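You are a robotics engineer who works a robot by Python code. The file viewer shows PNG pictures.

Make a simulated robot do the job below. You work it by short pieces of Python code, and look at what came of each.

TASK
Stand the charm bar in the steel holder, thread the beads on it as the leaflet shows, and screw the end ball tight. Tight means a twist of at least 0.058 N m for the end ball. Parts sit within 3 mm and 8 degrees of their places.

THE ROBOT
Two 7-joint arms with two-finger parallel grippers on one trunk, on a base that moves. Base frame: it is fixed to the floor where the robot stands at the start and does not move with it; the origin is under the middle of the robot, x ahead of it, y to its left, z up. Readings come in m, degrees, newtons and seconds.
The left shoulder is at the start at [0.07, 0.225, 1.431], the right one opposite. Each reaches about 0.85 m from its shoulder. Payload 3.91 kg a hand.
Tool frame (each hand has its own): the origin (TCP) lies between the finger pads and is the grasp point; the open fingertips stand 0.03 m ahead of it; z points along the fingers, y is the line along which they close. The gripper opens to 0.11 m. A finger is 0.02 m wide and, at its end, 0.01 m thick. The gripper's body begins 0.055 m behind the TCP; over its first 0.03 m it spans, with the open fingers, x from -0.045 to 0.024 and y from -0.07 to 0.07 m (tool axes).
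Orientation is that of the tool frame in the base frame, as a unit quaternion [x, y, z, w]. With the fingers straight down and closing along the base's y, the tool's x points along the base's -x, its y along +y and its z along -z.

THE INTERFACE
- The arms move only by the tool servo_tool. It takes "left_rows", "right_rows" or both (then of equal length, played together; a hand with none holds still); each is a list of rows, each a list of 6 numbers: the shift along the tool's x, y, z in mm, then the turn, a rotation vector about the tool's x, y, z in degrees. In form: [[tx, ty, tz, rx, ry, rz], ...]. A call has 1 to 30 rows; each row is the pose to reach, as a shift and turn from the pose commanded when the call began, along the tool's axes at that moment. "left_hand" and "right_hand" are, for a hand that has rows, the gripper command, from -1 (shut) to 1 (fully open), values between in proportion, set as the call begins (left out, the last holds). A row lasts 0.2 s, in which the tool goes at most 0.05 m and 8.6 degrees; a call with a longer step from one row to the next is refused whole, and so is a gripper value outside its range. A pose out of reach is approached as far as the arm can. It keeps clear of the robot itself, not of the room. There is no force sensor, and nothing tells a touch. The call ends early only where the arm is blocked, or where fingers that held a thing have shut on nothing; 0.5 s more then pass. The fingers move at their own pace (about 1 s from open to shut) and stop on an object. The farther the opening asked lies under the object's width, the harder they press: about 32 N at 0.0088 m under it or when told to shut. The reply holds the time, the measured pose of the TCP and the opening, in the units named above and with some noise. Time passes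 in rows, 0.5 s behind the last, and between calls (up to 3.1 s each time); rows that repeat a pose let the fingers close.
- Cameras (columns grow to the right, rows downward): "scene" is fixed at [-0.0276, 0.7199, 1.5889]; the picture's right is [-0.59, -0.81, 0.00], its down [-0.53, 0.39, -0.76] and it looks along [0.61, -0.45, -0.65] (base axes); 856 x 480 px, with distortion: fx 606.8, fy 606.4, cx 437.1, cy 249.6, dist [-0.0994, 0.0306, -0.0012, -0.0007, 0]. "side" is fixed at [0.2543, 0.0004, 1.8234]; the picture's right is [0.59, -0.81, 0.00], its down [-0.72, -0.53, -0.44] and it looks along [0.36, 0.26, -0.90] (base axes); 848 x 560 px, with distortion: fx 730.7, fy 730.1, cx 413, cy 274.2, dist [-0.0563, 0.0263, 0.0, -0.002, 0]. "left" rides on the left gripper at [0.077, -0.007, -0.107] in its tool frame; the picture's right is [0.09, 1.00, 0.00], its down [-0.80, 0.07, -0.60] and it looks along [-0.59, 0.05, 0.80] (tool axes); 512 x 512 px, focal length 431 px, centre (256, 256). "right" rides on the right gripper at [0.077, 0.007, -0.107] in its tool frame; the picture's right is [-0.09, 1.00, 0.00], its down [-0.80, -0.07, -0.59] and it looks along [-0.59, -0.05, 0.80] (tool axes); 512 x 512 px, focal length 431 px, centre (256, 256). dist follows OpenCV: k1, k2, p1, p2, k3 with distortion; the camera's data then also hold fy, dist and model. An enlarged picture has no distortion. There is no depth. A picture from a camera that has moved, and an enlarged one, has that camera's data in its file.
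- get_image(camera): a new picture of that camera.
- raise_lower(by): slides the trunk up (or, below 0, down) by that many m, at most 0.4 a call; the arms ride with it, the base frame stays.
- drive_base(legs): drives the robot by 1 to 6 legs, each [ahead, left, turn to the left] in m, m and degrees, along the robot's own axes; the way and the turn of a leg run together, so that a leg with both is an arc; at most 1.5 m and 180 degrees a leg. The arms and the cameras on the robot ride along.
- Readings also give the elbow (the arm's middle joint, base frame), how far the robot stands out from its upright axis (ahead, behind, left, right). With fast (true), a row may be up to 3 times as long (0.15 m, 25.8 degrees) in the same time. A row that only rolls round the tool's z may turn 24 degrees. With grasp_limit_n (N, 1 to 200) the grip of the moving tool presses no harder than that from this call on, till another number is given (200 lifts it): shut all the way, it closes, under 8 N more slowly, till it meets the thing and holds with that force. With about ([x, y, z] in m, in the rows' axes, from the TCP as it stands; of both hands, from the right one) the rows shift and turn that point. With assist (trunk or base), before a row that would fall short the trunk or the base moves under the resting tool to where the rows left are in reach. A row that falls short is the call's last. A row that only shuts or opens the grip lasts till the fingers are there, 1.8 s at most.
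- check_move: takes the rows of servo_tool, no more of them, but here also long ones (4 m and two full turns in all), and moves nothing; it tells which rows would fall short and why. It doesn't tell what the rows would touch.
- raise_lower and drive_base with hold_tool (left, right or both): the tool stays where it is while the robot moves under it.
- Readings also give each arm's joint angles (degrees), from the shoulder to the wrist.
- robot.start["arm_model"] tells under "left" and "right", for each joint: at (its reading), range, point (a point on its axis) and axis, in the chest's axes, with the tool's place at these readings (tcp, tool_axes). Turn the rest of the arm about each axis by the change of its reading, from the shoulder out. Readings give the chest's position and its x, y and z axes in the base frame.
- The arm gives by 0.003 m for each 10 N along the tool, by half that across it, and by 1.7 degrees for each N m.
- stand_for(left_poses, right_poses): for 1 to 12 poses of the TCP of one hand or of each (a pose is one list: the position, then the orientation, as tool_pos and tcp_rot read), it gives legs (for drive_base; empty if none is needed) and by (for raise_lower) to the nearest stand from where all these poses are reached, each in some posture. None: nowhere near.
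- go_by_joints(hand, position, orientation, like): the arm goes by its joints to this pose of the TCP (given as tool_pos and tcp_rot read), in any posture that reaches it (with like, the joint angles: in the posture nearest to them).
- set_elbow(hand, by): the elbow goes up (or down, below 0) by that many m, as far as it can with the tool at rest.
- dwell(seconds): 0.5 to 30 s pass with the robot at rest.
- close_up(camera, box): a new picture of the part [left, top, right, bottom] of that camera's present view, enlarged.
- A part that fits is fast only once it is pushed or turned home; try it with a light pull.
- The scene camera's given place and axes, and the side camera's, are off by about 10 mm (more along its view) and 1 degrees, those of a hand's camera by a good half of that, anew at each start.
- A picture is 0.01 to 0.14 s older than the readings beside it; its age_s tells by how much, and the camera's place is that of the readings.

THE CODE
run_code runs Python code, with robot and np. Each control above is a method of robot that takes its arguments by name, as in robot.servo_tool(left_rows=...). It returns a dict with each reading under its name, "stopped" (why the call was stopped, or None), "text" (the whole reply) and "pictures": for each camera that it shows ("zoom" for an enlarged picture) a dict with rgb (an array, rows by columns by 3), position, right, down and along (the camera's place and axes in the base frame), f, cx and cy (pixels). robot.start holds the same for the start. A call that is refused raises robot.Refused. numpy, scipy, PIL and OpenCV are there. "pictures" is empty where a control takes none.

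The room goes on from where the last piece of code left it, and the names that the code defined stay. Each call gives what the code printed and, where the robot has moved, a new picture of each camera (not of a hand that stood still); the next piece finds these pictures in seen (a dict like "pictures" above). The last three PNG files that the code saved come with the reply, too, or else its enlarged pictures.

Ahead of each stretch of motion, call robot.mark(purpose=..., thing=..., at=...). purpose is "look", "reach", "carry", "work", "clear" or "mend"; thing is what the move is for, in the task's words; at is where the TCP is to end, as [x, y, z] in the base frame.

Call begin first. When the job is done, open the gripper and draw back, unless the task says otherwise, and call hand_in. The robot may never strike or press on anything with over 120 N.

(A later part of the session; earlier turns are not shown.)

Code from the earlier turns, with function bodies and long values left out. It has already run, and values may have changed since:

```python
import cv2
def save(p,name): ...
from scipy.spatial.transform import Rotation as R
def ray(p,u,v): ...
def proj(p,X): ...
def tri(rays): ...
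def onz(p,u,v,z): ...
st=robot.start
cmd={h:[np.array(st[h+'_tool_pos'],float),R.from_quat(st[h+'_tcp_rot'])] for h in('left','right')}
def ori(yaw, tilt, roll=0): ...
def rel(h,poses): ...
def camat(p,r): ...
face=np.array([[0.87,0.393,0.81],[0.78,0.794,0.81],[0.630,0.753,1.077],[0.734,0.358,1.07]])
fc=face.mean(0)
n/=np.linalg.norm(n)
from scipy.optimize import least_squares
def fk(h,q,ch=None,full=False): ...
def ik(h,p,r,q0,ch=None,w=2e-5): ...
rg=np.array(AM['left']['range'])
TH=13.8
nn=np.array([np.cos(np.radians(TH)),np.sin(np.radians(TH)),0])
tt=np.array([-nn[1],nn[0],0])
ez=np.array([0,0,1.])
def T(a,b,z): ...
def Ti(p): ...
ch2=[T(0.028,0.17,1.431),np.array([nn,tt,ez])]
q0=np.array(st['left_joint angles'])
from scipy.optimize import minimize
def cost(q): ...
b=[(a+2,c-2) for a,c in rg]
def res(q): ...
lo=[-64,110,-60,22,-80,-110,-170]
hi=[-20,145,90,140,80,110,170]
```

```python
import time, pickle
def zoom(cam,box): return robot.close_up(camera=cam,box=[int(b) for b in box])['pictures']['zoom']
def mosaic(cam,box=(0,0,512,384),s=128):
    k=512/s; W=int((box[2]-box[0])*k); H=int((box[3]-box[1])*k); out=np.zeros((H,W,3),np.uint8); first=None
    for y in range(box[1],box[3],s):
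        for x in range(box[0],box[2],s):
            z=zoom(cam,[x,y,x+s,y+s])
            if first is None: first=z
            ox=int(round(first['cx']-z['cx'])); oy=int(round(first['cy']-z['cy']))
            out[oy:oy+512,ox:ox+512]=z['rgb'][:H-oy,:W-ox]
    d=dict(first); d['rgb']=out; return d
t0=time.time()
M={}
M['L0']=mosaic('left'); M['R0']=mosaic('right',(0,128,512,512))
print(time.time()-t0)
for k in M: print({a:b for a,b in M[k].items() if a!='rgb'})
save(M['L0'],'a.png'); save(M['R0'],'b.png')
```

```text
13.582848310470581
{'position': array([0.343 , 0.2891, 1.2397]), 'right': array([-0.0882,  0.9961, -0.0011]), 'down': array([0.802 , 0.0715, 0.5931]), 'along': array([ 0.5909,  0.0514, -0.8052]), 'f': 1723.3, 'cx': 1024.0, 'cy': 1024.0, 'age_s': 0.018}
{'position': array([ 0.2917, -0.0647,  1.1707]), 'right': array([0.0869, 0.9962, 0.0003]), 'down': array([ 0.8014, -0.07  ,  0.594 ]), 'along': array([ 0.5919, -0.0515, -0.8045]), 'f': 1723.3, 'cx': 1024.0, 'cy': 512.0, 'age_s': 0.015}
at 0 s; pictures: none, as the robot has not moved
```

View /workdir/runs/start0/a.png

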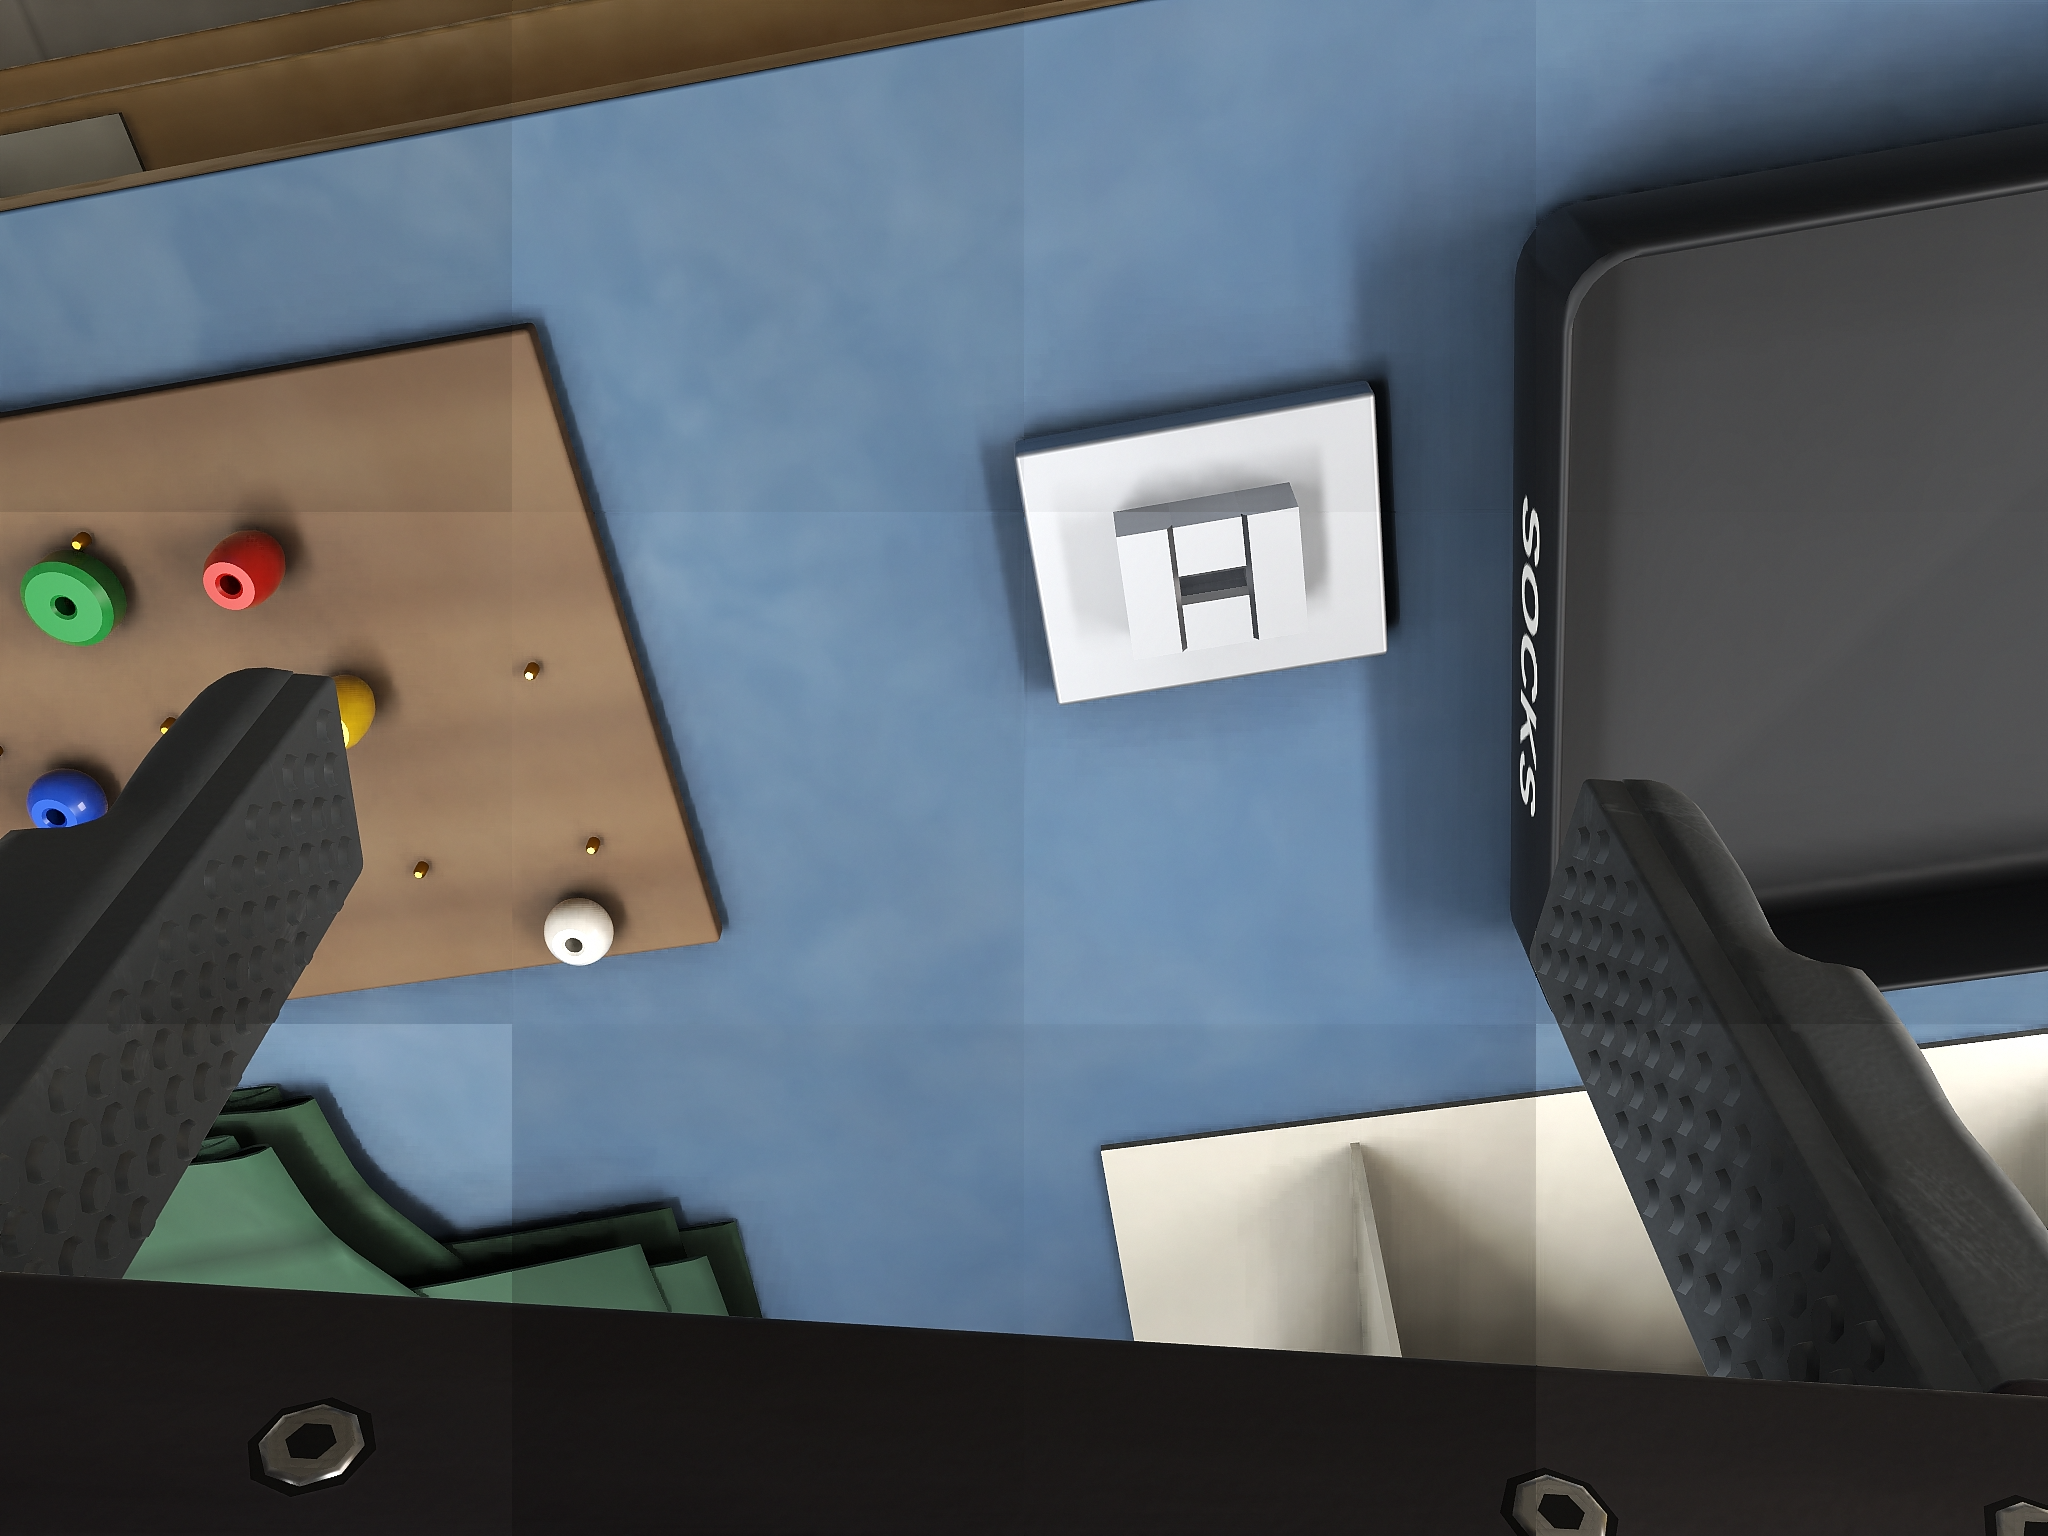

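View /workdir/runs/start0/b.png

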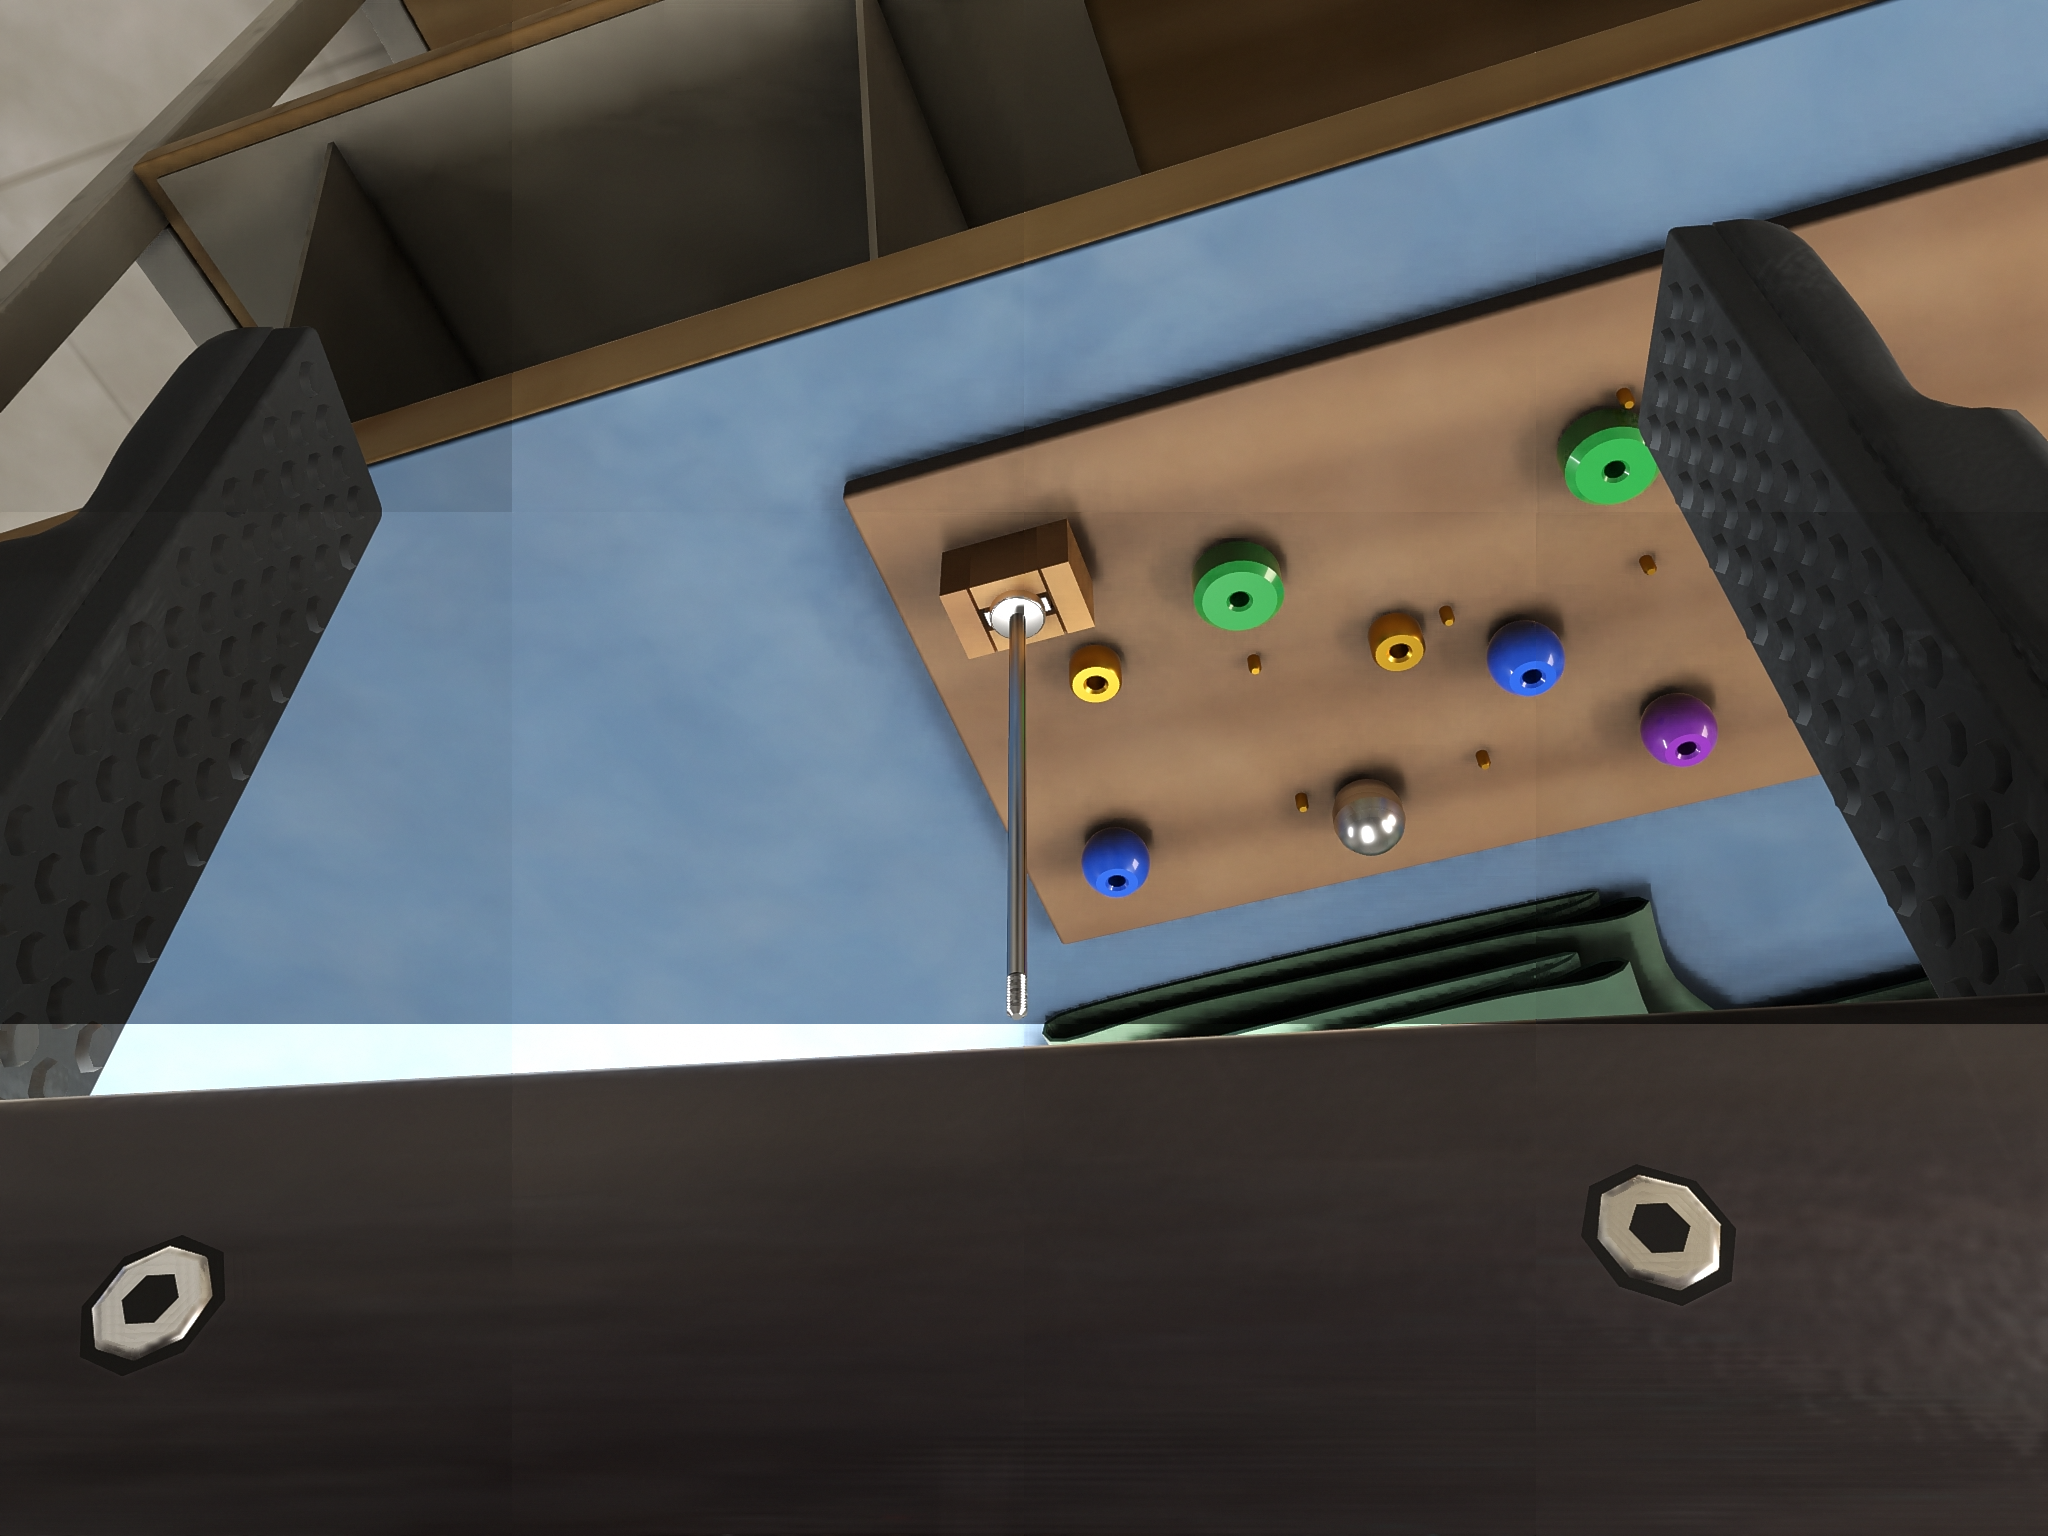

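```python
M['S0a']=zoom('scene',[420,165,570,255]); M['S0b']=zoom('scene',[640,130,780,215]); M['S0c']=zoom('scene',[370,315,490,390]); M['S0d']=zoom('scene',[430,160,630,330]); M['S0e']=zoom('scene',[540,170,650,250]); M['D0']=zoom('side',[380,300,660,530])
LOG=[]
CT={'left':np.array([0.077,-0.007,-0.107]),'right':np.array([0.077,0.007,-0.107])}
def show(r,hands=('left','right')):
    print('t',r.get('t'),'stopped',r['stopped'])
    for h in hands:
        if h+'_tool_pos' not in r: continue
        p=np.array(r[h+'_tool_pos']); q=R.from_quat(r[h+'_tcp_rot'])
        print(h,p,'err mm',((p-cmd[h][0])*1000).round(1),'deg',(q*cmd[h][1].inv()).as_rotvec(degrees=True).round(2),'open',r[h+'_opening'],'q',r.get(h+'_joint angles'))
def play(left=None,right=None,**kw):
    a={}
    if left is not None: a['left_rows']=rel('left',left)
    if right is not None: a['right_rows']=rel('right',right)
    r=robot.servo_tool(**a,**kw)
    if left is not None: cmd['left']=[np.array(left[-1][0],float),left[-1][1]]
    if right is not None: cmd['right']=[np.array(right[-1][0],float),right[-1][1]]
    LOG.append((dict((h,list(cmd[h])) for h in cmd),{k:v for k,v in r.items() if k!='pictures'}))
    show(r,[h for h,x in(('left',left),('right',right)) if x is not None]); return r
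def ease(N):
    s=np.arange(1,N+1)/N; return 0.5*s+0.5*(3*s*s-2*s**3)
q=np.array([-63.5,144.5,1,28,-1,59,-32.])
off=cmd['left'][0]-fk('left',q0)[0]
poses=[]
for s in ease(29):
    p,r=fk('left',q0+(q-q0)*s); poses.append((p+off*(1-s)+ez*0.04*np.sin(np.pi*s)*(1-s),r))
c=robot.check_move(left_rows=rel('left',poses))['text']; print(c)
if c.startswith('every'):
    robot.mark(purpose='look',thing='leaflet',at=[float(x) for x in poses[-1][0]])
    r=play(left=poses); print(r['text'])
```

```text
every row is in reach
t 6.5 stopped None
left [0.6988 0.5937 1.3422] err mm [1.6 0.7 2. ] deg [0.03 0.07 0.03] open 0.1098 q [-62.3, 145.2, -9.6, 28.9, 17.5, 57.6, -15.1]
t: 6.5
left_tool_pos: [0.6988, 0.5937, 1.3422]
left_tcp_rot: [0.967, 0.04, 0.252, -0.002]
left_opening: 0.1098
left_joint angles: [-62.3, 145.2, -9.6, 28.9, 17.5, 57.6, -15.1]
left_elbow: [0.296, 0.4008, 1.5249]
right_tool_pos: [0.3707, -0.0694, 1.0638]
right_tcp_rot: [0.0, 1.0, -0.001, -0.001]
right_opening: 0.11
right_joint angles: [-5.7, -0.5, -24.5, 118.4, -7.1, -113.5, 30.9]
right_elbow: [0.056, -0.2141, 1.1296]
left joints allow a turn about the tool's z of: [160.0, -230.0]
trunk travel left (down, up): [-0.926, 0.014]
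robot x, y, heading: [-0.0039, -0.0002, -0.1]
stands out: [0.727, 0.265, 0.664, 0.283]
chest position: [0.006, 0.0025, 1.4304]
chest axes: [[1.0, 0.0, -0.0038], [0.0, 1.0, -0.002], [0.0038, 0.002, 1.0]]
at 6 s; pictures: scene, left, side, 054_zoom.png, 055_zoom.png, 056_zoom.png
```

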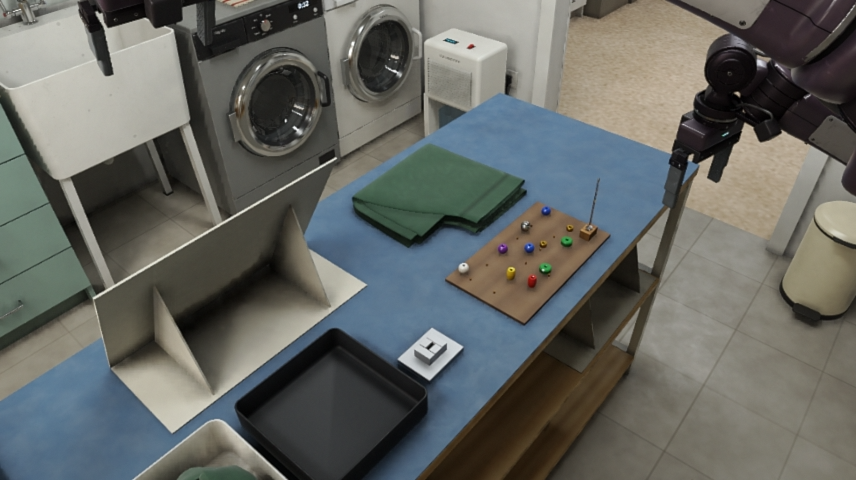

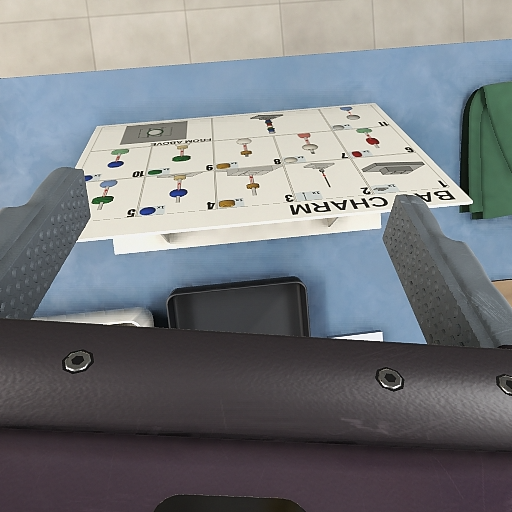

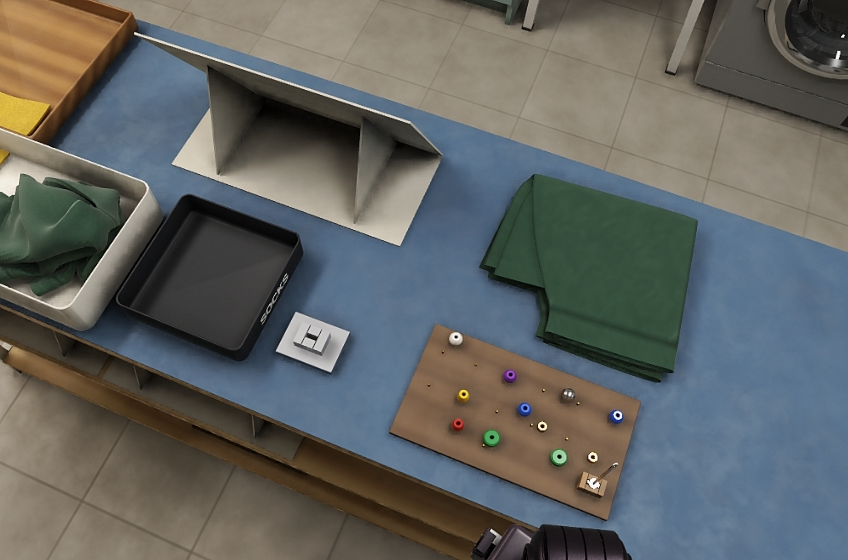

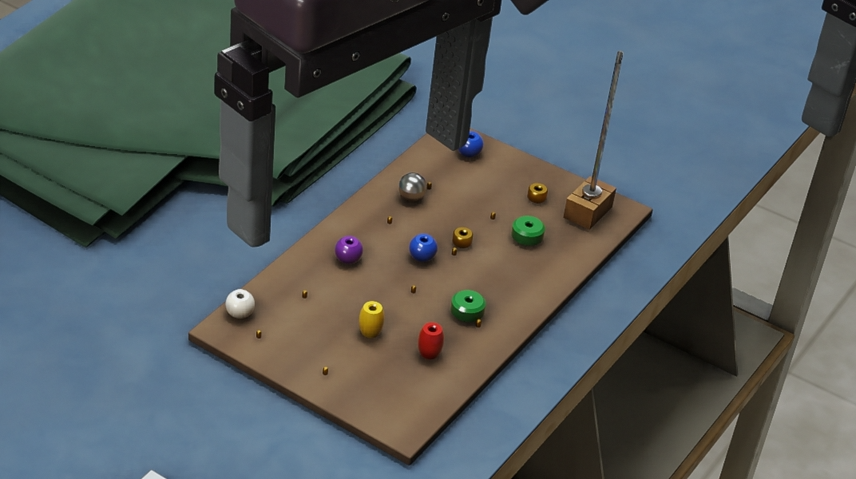

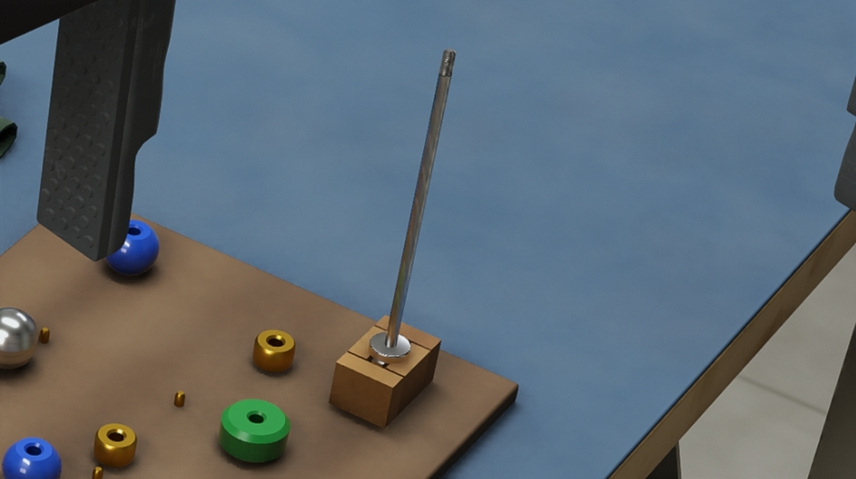

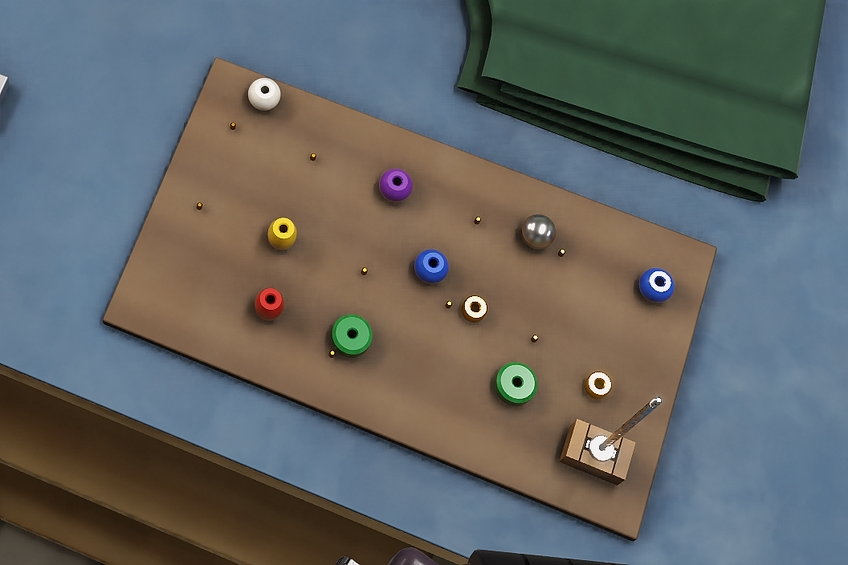

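```python
M['leaf']=mosaic('left',(40,90,520,250),80)
k=6.4
src=(np.array([[473,203],[45,244],[96,125],[376,103]],float)-[40,90])*k
H=cv2.getPerspectiveTransform(src.astype('f4'),np.array([[0,0],[2000,0],[2000,1420],[0,1420]],'f4'))
save(cv2.warpPerspective(M['leaf']['rgb'],H,(2000,1420),flags=cv2.INTER_CUBIC),'leaf.png')
c=M['leaf']; print(c['position'],camat(*cmd['left'])['position'],c['right'],camat(*cmd['left'])['right'],c['along'],camat(*cmd['left'])['along'])
print(robot.get_image(camera='right')['pictures']['right']['position'])
```

```text
Traceback (most recent call last):
  File "code12", line 2, in <module>
    M['leaf']=mosaic('left',(40,90,520,250),80)
              ~~~~~~^^^^^^^^^^^^^^^^^^^^^^^^^^^
  File "code10", line 9, in mosaic
    z=zoom(cam,[x,y,x+s,y+s])
  File "code10", line 4, in zoom
    def zoom(cam,box): return robot.close_up(camera=cam,box=[int(b) for b in box])['pictures']['zoom']
                              ~~~~~~~~~~~~~~^^^^^^^^^^^^^^^^^^^^^^^^^^^^^^^^^^^^^^
Refused: 520 is not a number from 0 to 512
at 6 s; pictures: 062_zoom.png, 063_zoom.png, 064_zoom.png
```

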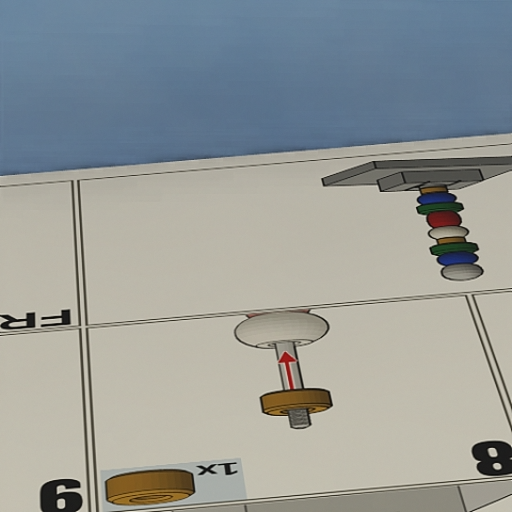

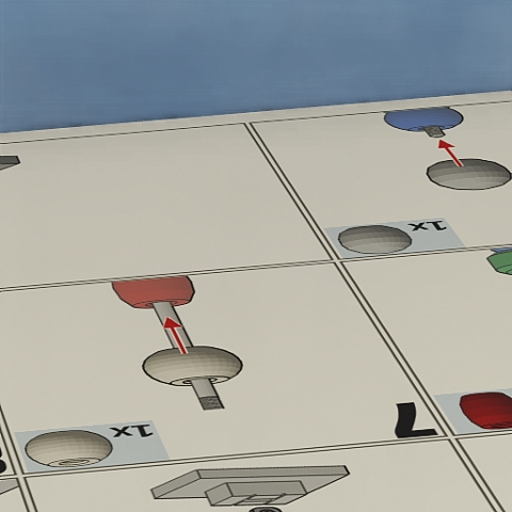

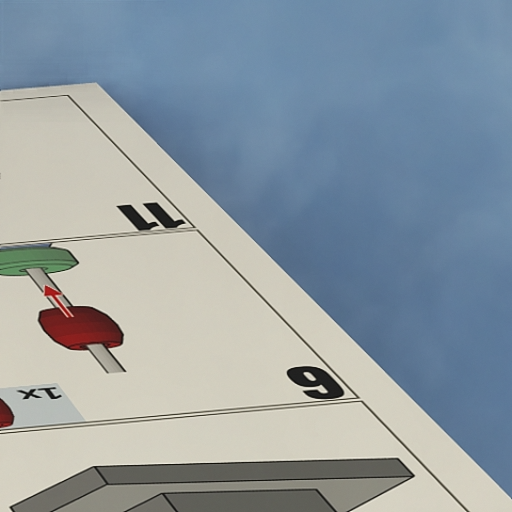

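View /workdir/runs/start0/leaf.png

```text
The path /workdir/runs/start0/leaf.png does not exist. Please provide a valid path.
```

```python
M['leaf']=mosaic('left',(20,90,500,250),80)
k=6.4
src=(np.array([[473,203],[45,244],[96,125],[376,103]],float)-[20,90])*k
H=cv2.getPerspectiveTransform(src.astype('f4'),np.array([[0,0],[2000,0],[2000,1420],[0,1420]],'f4'))
save(cv2.warpPerspective(M['leaf']['rgb'],H,(2000,1420),flags=cv2.INTER_CUBIC),'leaf.png')
c=M['leaf']; print(c['position'],camat(*cmd['left'])['position'],c['right'],camat(*cmd['left'])['right'],c['along'],camat(*cmd['left'])['along'])
print(robot.get_image(camera='right')['pictures']['right']['position'])
M['D1']=zoom('side',[243,296,383,388]); save(M['D1'],'a.png')
```

```text
[0.7149 0.6047 1.4718] [0.7114 0.6033 1.4711] [ 0.1568 -0.9859  0.0585] [ 0.1539 -0.9862  0.0605] [-0.1185 -0.0775 -0.9899] [-0.1184 -0.0792 -0.9899]
[ 0.2922 -0.0645  1.1706]
at 6 s; pictures: leaf.png, a.png
```

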